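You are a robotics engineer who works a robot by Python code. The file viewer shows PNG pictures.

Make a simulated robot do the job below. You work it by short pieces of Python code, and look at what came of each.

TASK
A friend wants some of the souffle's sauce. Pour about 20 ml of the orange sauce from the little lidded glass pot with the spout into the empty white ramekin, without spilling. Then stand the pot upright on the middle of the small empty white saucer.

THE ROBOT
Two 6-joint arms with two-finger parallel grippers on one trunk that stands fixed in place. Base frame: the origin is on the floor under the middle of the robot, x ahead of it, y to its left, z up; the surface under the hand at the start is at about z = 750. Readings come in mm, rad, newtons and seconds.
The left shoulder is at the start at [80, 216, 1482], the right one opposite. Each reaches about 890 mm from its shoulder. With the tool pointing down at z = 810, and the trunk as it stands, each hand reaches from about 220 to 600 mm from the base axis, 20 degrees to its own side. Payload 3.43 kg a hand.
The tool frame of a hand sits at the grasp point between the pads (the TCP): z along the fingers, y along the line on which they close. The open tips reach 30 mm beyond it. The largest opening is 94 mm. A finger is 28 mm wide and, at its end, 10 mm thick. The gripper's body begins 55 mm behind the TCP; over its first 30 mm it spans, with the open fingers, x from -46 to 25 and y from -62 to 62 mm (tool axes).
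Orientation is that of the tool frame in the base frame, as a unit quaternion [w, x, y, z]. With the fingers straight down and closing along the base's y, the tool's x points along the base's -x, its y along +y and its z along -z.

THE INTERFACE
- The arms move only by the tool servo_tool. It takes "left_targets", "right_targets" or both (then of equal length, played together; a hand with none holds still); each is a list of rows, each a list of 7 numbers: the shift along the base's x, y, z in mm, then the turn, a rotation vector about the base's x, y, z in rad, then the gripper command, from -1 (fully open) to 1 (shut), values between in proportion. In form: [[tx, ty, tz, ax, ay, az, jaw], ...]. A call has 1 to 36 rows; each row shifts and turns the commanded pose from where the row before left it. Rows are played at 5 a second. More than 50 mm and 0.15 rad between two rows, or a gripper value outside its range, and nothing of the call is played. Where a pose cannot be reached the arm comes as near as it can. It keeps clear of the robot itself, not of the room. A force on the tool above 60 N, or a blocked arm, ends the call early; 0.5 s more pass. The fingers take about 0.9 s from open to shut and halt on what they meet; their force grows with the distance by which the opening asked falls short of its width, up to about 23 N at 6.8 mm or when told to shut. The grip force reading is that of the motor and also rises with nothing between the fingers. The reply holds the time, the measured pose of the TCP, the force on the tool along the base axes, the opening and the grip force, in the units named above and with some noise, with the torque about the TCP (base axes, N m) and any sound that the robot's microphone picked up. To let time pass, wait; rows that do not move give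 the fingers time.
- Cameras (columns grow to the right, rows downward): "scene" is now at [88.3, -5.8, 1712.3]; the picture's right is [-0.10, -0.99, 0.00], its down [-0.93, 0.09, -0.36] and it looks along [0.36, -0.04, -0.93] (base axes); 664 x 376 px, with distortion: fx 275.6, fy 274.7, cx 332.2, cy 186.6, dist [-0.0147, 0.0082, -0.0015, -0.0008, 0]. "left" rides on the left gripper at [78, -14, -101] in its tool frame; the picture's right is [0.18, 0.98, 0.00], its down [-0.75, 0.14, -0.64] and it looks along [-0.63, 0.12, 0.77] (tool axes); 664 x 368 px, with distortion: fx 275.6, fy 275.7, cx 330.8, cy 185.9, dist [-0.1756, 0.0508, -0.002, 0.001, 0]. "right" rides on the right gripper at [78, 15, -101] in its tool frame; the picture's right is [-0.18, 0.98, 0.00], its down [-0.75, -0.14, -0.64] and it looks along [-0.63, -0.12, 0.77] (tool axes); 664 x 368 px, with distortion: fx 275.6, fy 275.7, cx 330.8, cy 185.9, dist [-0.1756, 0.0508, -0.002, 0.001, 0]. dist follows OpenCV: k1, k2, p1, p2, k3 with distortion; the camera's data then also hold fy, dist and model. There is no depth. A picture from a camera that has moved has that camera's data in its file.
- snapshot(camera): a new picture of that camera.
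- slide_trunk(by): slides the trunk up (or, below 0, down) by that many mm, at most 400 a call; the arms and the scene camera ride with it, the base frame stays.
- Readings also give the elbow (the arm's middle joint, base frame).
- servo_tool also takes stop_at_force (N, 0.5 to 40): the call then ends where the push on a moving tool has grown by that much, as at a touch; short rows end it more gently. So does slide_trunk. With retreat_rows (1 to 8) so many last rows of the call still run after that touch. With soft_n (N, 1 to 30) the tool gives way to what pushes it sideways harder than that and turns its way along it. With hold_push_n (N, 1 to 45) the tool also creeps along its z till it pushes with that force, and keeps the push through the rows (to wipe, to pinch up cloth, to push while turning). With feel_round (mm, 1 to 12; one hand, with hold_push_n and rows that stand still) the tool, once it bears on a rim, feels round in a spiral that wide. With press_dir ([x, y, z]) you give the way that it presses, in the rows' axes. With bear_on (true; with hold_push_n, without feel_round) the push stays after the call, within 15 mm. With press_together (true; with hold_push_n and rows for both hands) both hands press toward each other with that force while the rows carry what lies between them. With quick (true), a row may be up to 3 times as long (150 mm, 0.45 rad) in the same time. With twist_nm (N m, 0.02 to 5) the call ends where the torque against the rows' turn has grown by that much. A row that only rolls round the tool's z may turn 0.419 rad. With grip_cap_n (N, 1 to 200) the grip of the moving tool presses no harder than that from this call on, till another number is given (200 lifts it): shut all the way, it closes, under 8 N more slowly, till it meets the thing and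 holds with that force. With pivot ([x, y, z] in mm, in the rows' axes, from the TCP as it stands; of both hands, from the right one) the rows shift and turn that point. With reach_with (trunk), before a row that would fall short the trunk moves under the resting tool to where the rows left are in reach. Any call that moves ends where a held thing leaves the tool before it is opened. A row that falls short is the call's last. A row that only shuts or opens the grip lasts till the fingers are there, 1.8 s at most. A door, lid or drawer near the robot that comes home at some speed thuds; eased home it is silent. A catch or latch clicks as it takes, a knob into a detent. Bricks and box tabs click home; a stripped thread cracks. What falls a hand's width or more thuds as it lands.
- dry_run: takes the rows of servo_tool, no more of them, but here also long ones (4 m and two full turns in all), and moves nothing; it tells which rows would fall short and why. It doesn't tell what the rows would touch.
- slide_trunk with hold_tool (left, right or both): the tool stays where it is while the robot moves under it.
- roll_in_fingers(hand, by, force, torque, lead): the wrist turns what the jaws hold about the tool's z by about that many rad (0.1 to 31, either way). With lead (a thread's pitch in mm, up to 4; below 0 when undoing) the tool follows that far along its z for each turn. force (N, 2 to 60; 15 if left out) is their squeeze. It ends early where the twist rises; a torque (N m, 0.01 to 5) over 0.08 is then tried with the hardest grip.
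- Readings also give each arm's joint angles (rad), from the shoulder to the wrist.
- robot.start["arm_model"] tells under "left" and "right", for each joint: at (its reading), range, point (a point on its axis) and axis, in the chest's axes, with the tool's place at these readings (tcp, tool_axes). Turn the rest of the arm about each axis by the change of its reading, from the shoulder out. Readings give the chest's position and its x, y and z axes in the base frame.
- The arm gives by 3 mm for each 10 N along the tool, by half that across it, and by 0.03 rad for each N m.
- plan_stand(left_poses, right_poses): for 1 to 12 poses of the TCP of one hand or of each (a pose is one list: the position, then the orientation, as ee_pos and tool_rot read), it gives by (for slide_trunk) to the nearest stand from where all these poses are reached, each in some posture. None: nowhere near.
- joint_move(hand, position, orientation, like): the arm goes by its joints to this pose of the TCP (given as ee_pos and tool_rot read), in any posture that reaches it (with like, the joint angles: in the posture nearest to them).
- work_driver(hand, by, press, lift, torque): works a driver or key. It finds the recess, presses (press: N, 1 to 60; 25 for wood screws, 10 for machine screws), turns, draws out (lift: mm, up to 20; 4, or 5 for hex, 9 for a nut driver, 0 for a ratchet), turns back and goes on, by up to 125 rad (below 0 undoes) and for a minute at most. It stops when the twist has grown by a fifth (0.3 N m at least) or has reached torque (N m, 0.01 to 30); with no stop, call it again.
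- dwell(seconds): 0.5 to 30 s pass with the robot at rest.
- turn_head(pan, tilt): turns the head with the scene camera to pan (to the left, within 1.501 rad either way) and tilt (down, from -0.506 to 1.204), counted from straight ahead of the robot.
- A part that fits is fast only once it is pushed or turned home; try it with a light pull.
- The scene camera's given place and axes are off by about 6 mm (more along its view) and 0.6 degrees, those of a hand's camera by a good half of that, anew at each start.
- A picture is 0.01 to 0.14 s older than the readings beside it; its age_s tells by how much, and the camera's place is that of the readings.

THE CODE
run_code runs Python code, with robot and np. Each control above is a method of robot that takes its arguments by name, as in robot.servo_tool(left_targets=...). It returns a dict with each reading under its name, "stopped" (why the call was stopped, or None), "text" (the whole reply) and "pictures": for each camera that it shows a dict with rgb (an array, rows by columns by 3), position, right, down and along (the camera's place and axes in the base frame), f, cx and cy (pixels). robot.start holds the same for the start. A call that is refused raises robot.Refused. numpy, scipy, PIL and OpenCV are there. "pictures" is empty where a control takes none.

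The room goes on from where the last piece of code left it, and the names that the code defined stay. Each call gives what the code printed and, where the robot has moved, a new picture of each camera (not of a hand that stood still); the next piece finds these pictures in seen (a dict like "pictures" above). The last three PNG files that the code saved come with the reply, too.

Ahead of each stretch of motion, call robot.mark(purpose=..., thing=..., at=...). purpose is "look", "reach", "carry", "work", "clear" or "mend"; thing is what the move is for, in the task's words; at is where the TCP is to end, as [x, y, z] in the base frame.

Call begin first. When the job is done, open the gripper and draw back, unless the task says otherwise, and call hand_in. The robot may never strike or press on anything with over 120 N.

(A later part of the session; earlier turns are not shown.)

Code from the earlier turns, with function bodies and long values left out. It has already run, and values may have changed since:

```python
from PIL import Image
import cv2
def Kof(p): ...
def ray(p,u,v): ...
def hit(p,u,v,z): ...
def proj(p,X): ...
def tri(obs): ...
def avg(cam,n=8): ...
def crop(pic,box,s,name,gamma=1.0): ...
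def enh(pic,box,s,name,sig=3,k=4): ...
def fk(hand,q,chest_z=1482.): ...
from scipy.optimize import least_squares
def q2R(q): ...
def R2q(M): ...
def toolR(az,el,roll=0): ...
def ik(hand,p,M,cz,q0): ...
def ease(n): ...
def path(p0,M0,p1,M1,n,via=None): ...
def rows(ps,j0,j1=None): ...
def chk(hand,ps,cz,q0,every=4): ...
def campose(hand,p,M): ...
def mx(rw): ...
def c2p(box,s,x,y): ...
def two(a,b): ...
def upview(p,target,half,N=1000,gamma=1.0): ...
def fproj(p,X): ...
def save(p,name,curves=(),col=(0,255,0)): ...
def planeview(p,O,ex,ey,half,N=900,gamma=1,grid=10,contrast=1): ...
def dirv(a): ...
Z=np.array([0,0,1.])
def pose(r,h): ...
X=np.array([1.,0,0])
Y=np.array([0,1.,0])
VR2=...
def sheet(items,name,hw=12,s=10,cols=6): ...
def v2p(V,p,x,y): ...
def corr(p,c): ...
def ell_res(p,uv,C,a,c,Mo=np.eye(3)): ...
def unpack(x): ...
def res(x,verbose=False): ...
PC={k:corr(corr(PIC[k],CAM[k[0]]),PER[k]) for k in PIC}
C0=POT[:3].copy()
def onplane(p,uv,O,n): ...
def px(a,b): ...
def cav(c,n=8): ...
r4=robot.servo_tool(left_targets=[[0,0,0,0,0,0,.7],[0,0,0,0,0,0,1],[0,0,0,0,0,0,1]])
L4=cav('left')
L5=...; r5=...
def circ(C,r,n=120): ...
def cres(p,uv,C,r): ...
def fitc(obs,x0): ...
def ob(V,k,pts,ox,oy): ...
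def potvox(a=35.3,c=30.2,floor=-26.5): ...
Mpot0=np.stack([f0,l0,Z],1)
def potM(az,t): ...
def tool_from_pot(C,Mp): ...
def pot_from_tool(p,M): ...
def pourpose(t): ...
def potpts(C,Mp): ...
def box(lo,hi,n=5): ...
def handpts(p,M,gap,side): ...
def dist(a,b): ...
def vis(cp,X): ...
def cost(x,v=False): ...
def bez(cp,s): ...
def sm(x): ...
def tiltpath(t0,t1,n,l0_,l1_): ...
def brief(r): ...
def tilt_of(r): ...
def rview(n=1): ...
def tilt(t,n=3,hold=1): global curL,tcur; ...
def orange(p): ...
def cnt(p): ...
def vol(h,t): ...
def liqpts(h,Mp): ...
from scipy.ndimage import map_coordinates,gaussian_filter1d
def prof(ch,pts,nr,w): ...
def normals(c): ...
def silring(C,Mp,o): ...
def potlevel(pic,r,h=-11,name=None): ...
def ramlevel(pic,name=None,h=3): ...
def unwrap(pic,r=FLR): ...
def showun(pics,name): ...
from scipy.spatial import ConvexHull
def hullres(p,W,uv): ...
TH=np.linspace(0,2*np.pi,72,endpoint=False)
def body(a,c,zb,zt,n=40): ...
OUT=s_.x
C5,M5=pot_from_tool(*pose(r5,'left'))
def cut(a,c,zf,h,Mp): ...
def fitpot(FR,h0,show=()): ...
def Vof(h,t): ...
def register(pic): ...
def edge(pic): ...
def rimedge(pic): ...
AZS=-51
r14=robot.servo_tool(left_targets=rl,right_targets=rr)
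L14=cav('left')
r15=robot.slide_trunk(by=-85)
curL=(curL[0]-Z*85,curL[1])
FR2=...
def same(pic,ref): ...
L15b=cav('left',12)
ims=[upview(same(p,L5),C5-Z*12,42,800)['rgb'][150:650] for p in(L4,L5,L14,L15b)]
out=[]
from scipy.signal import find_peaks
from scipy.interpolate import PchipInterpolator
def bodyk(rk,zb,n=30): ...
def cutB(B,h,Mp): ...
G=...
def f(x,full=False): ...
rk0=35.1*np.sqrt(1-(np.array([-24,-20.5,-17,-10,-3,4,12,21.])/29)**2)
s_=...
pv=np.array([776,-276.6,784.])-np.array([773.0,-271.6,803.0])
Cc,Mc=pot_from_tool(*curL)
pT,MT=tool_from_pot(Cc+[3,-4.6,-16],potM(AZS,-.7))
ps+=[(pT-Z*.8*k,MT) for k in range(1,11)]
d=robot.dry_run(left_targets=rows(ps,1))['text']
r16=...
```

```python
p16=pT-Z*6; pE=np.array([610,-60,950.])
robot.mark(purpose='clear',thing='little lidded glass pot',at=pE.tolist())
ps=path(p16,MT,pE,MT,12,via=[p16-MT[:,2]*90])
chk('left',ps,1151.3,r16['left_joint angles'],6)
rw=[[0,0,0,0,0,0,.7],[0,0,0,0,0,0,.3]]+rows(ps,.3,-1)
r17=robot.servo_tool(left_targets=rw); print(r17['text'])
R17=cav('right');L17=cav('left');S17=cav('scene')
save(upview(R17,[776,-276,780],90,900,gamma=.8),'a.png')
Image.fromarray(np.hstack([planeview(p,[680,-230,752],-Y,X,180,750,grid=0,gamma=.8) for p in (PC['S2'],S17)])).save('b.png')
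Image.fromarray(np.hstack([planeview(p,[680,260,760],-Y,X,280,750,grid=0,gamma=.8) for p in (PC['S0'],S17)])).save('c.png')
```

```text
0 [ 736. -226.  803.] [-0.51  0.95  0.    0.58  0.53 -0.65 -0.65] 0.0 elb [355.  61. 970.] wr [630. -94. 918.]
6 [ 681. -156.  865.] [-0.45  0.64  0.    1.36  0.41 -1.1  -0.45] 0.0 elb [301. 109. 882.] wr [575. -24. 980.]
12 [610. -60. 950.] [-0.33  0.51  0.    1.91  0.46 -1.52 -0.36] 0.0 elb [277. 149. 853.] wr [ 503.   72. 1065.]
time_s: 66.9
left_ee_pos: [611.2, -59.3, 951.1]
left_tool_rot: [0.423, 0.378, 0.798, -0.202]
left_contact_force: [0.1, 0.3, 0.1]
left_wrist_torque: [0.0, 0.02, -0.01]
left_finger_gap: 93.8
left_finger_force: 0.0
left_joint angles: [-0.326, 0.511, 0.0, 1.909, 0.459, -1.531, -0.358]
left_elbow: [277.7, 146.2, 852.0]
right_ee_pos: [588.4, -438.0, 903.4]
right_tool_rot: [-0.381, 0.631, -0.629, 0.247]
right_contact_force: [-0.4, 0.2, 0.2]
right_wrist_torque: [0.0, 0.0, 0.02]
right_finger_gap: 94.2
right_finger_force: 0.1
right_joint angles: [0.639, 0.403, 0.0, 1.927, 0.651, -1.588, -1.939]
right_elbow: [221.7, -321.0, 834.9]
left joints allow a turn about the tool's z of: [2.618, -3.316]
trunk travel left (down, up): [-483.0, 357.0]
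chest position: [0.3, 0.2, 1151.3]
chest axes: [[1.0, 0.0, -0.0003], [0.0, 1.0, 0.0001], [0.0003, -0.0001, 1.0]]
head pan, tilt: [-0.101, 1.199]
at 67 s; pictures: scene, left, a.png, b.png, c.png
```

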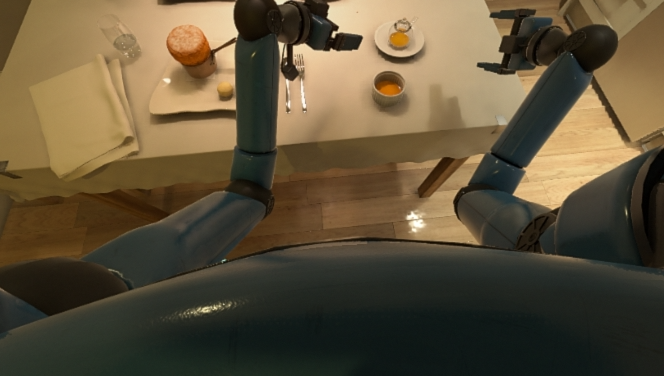

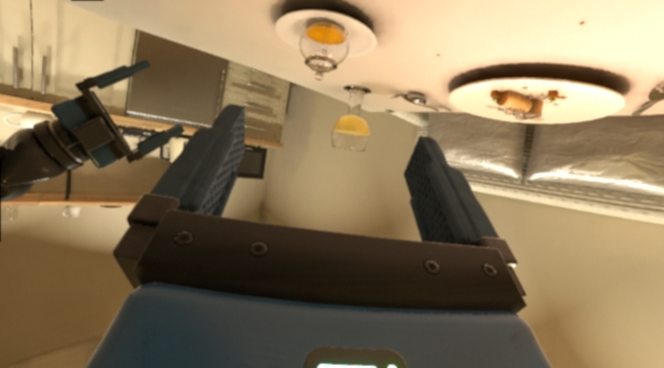

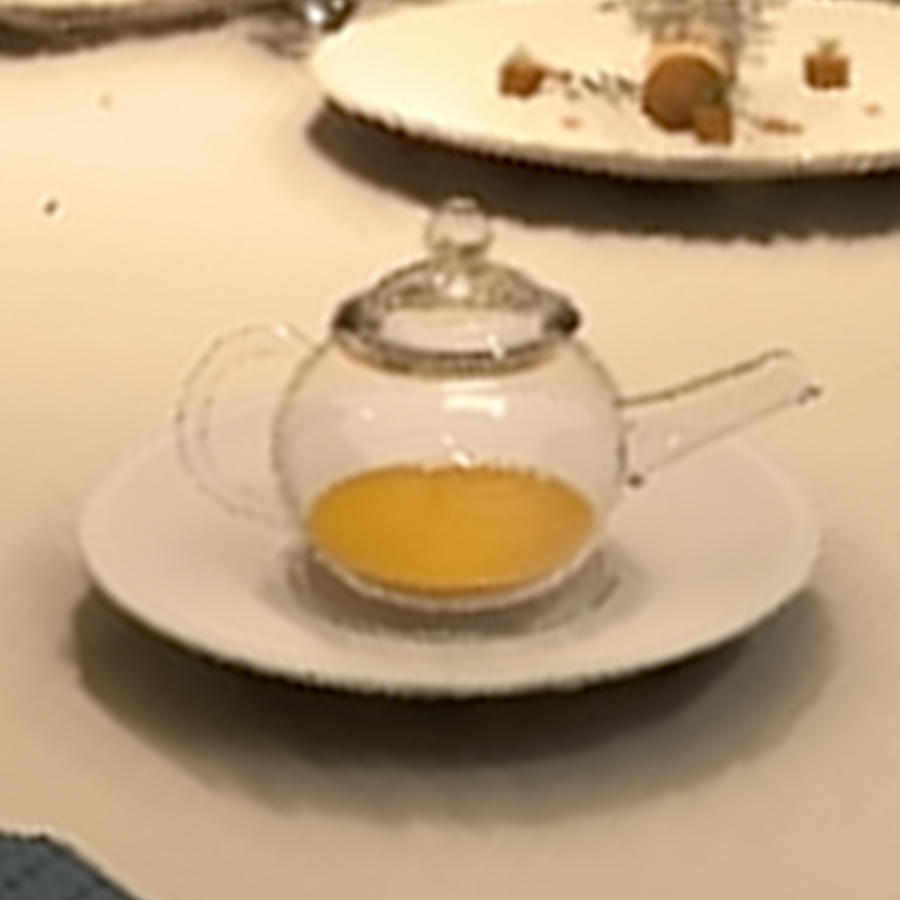

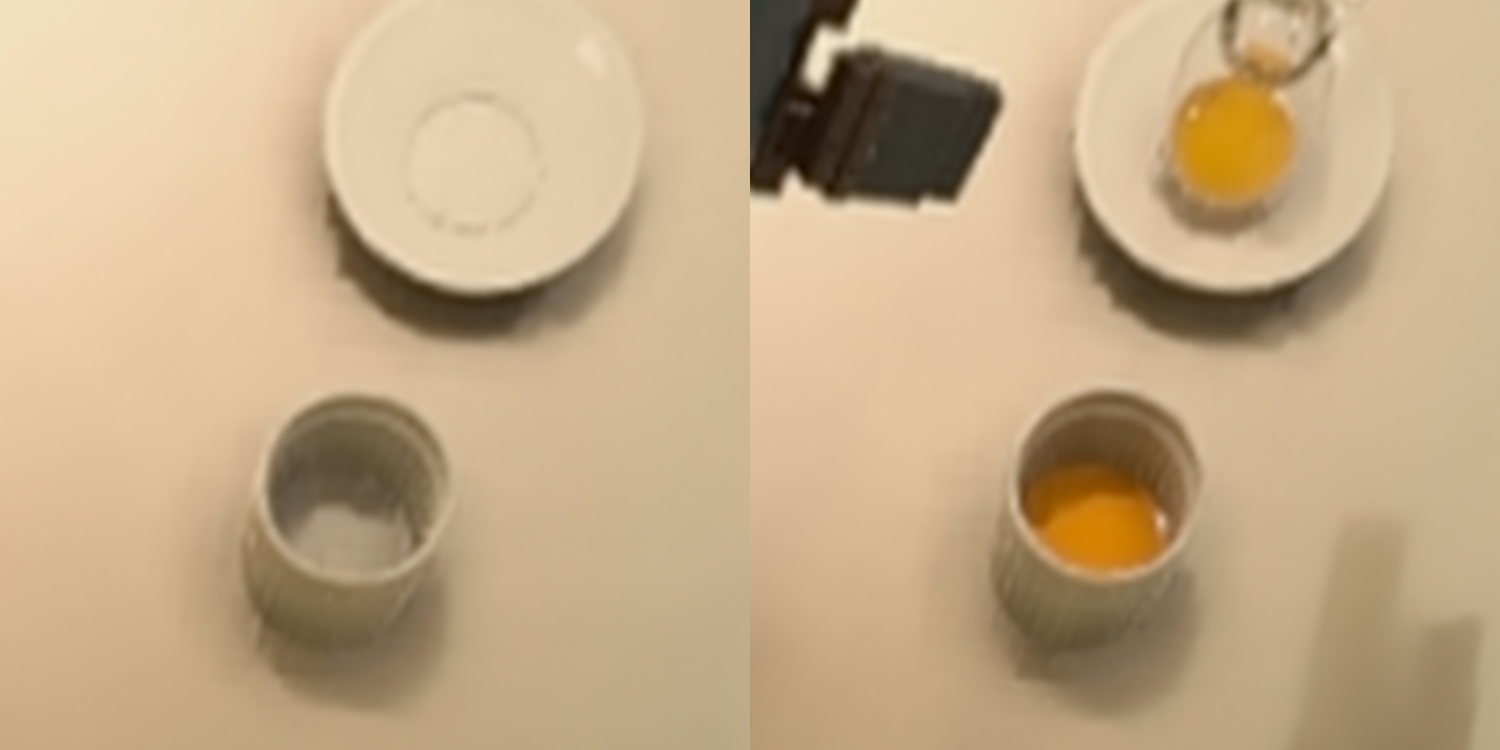

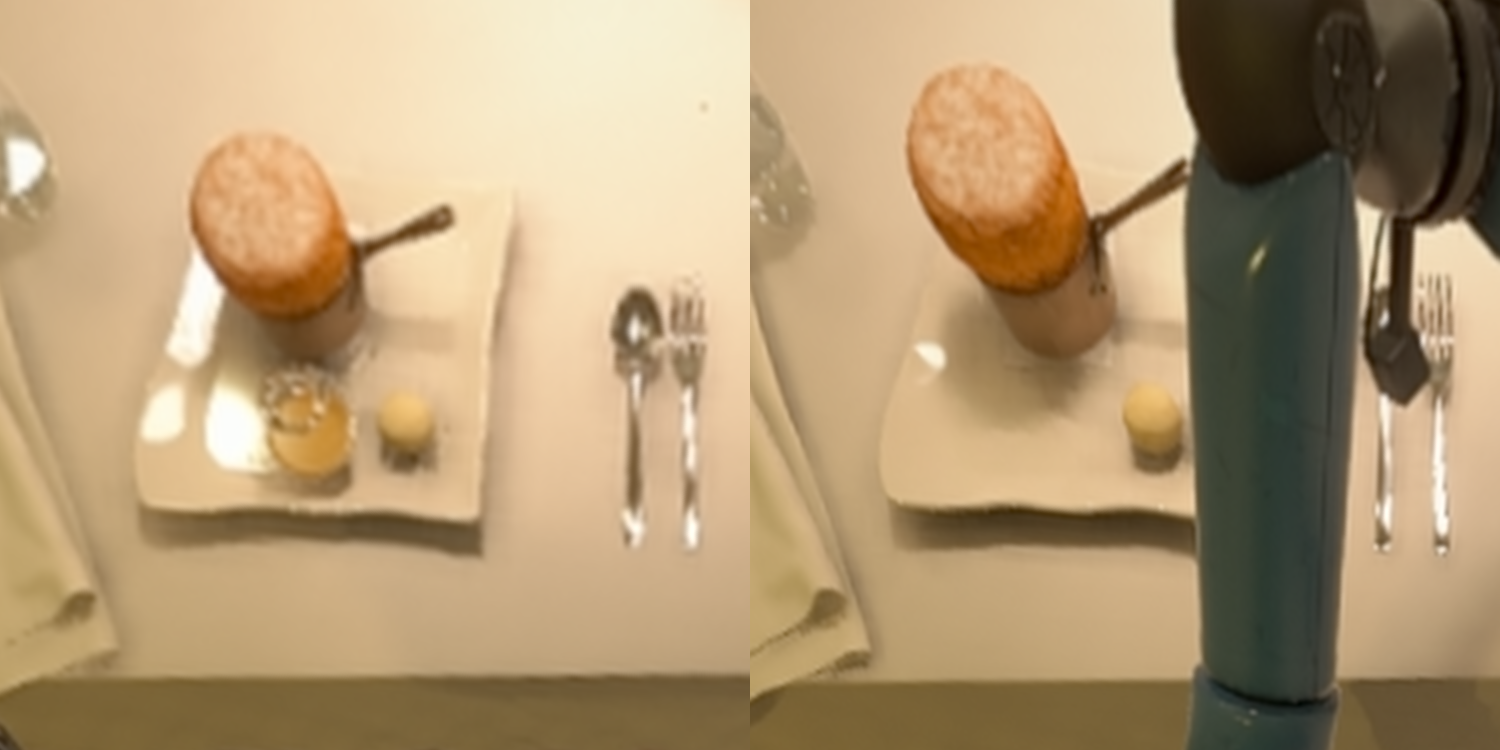

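Request:
hand_in()

```text
Handed in.
```

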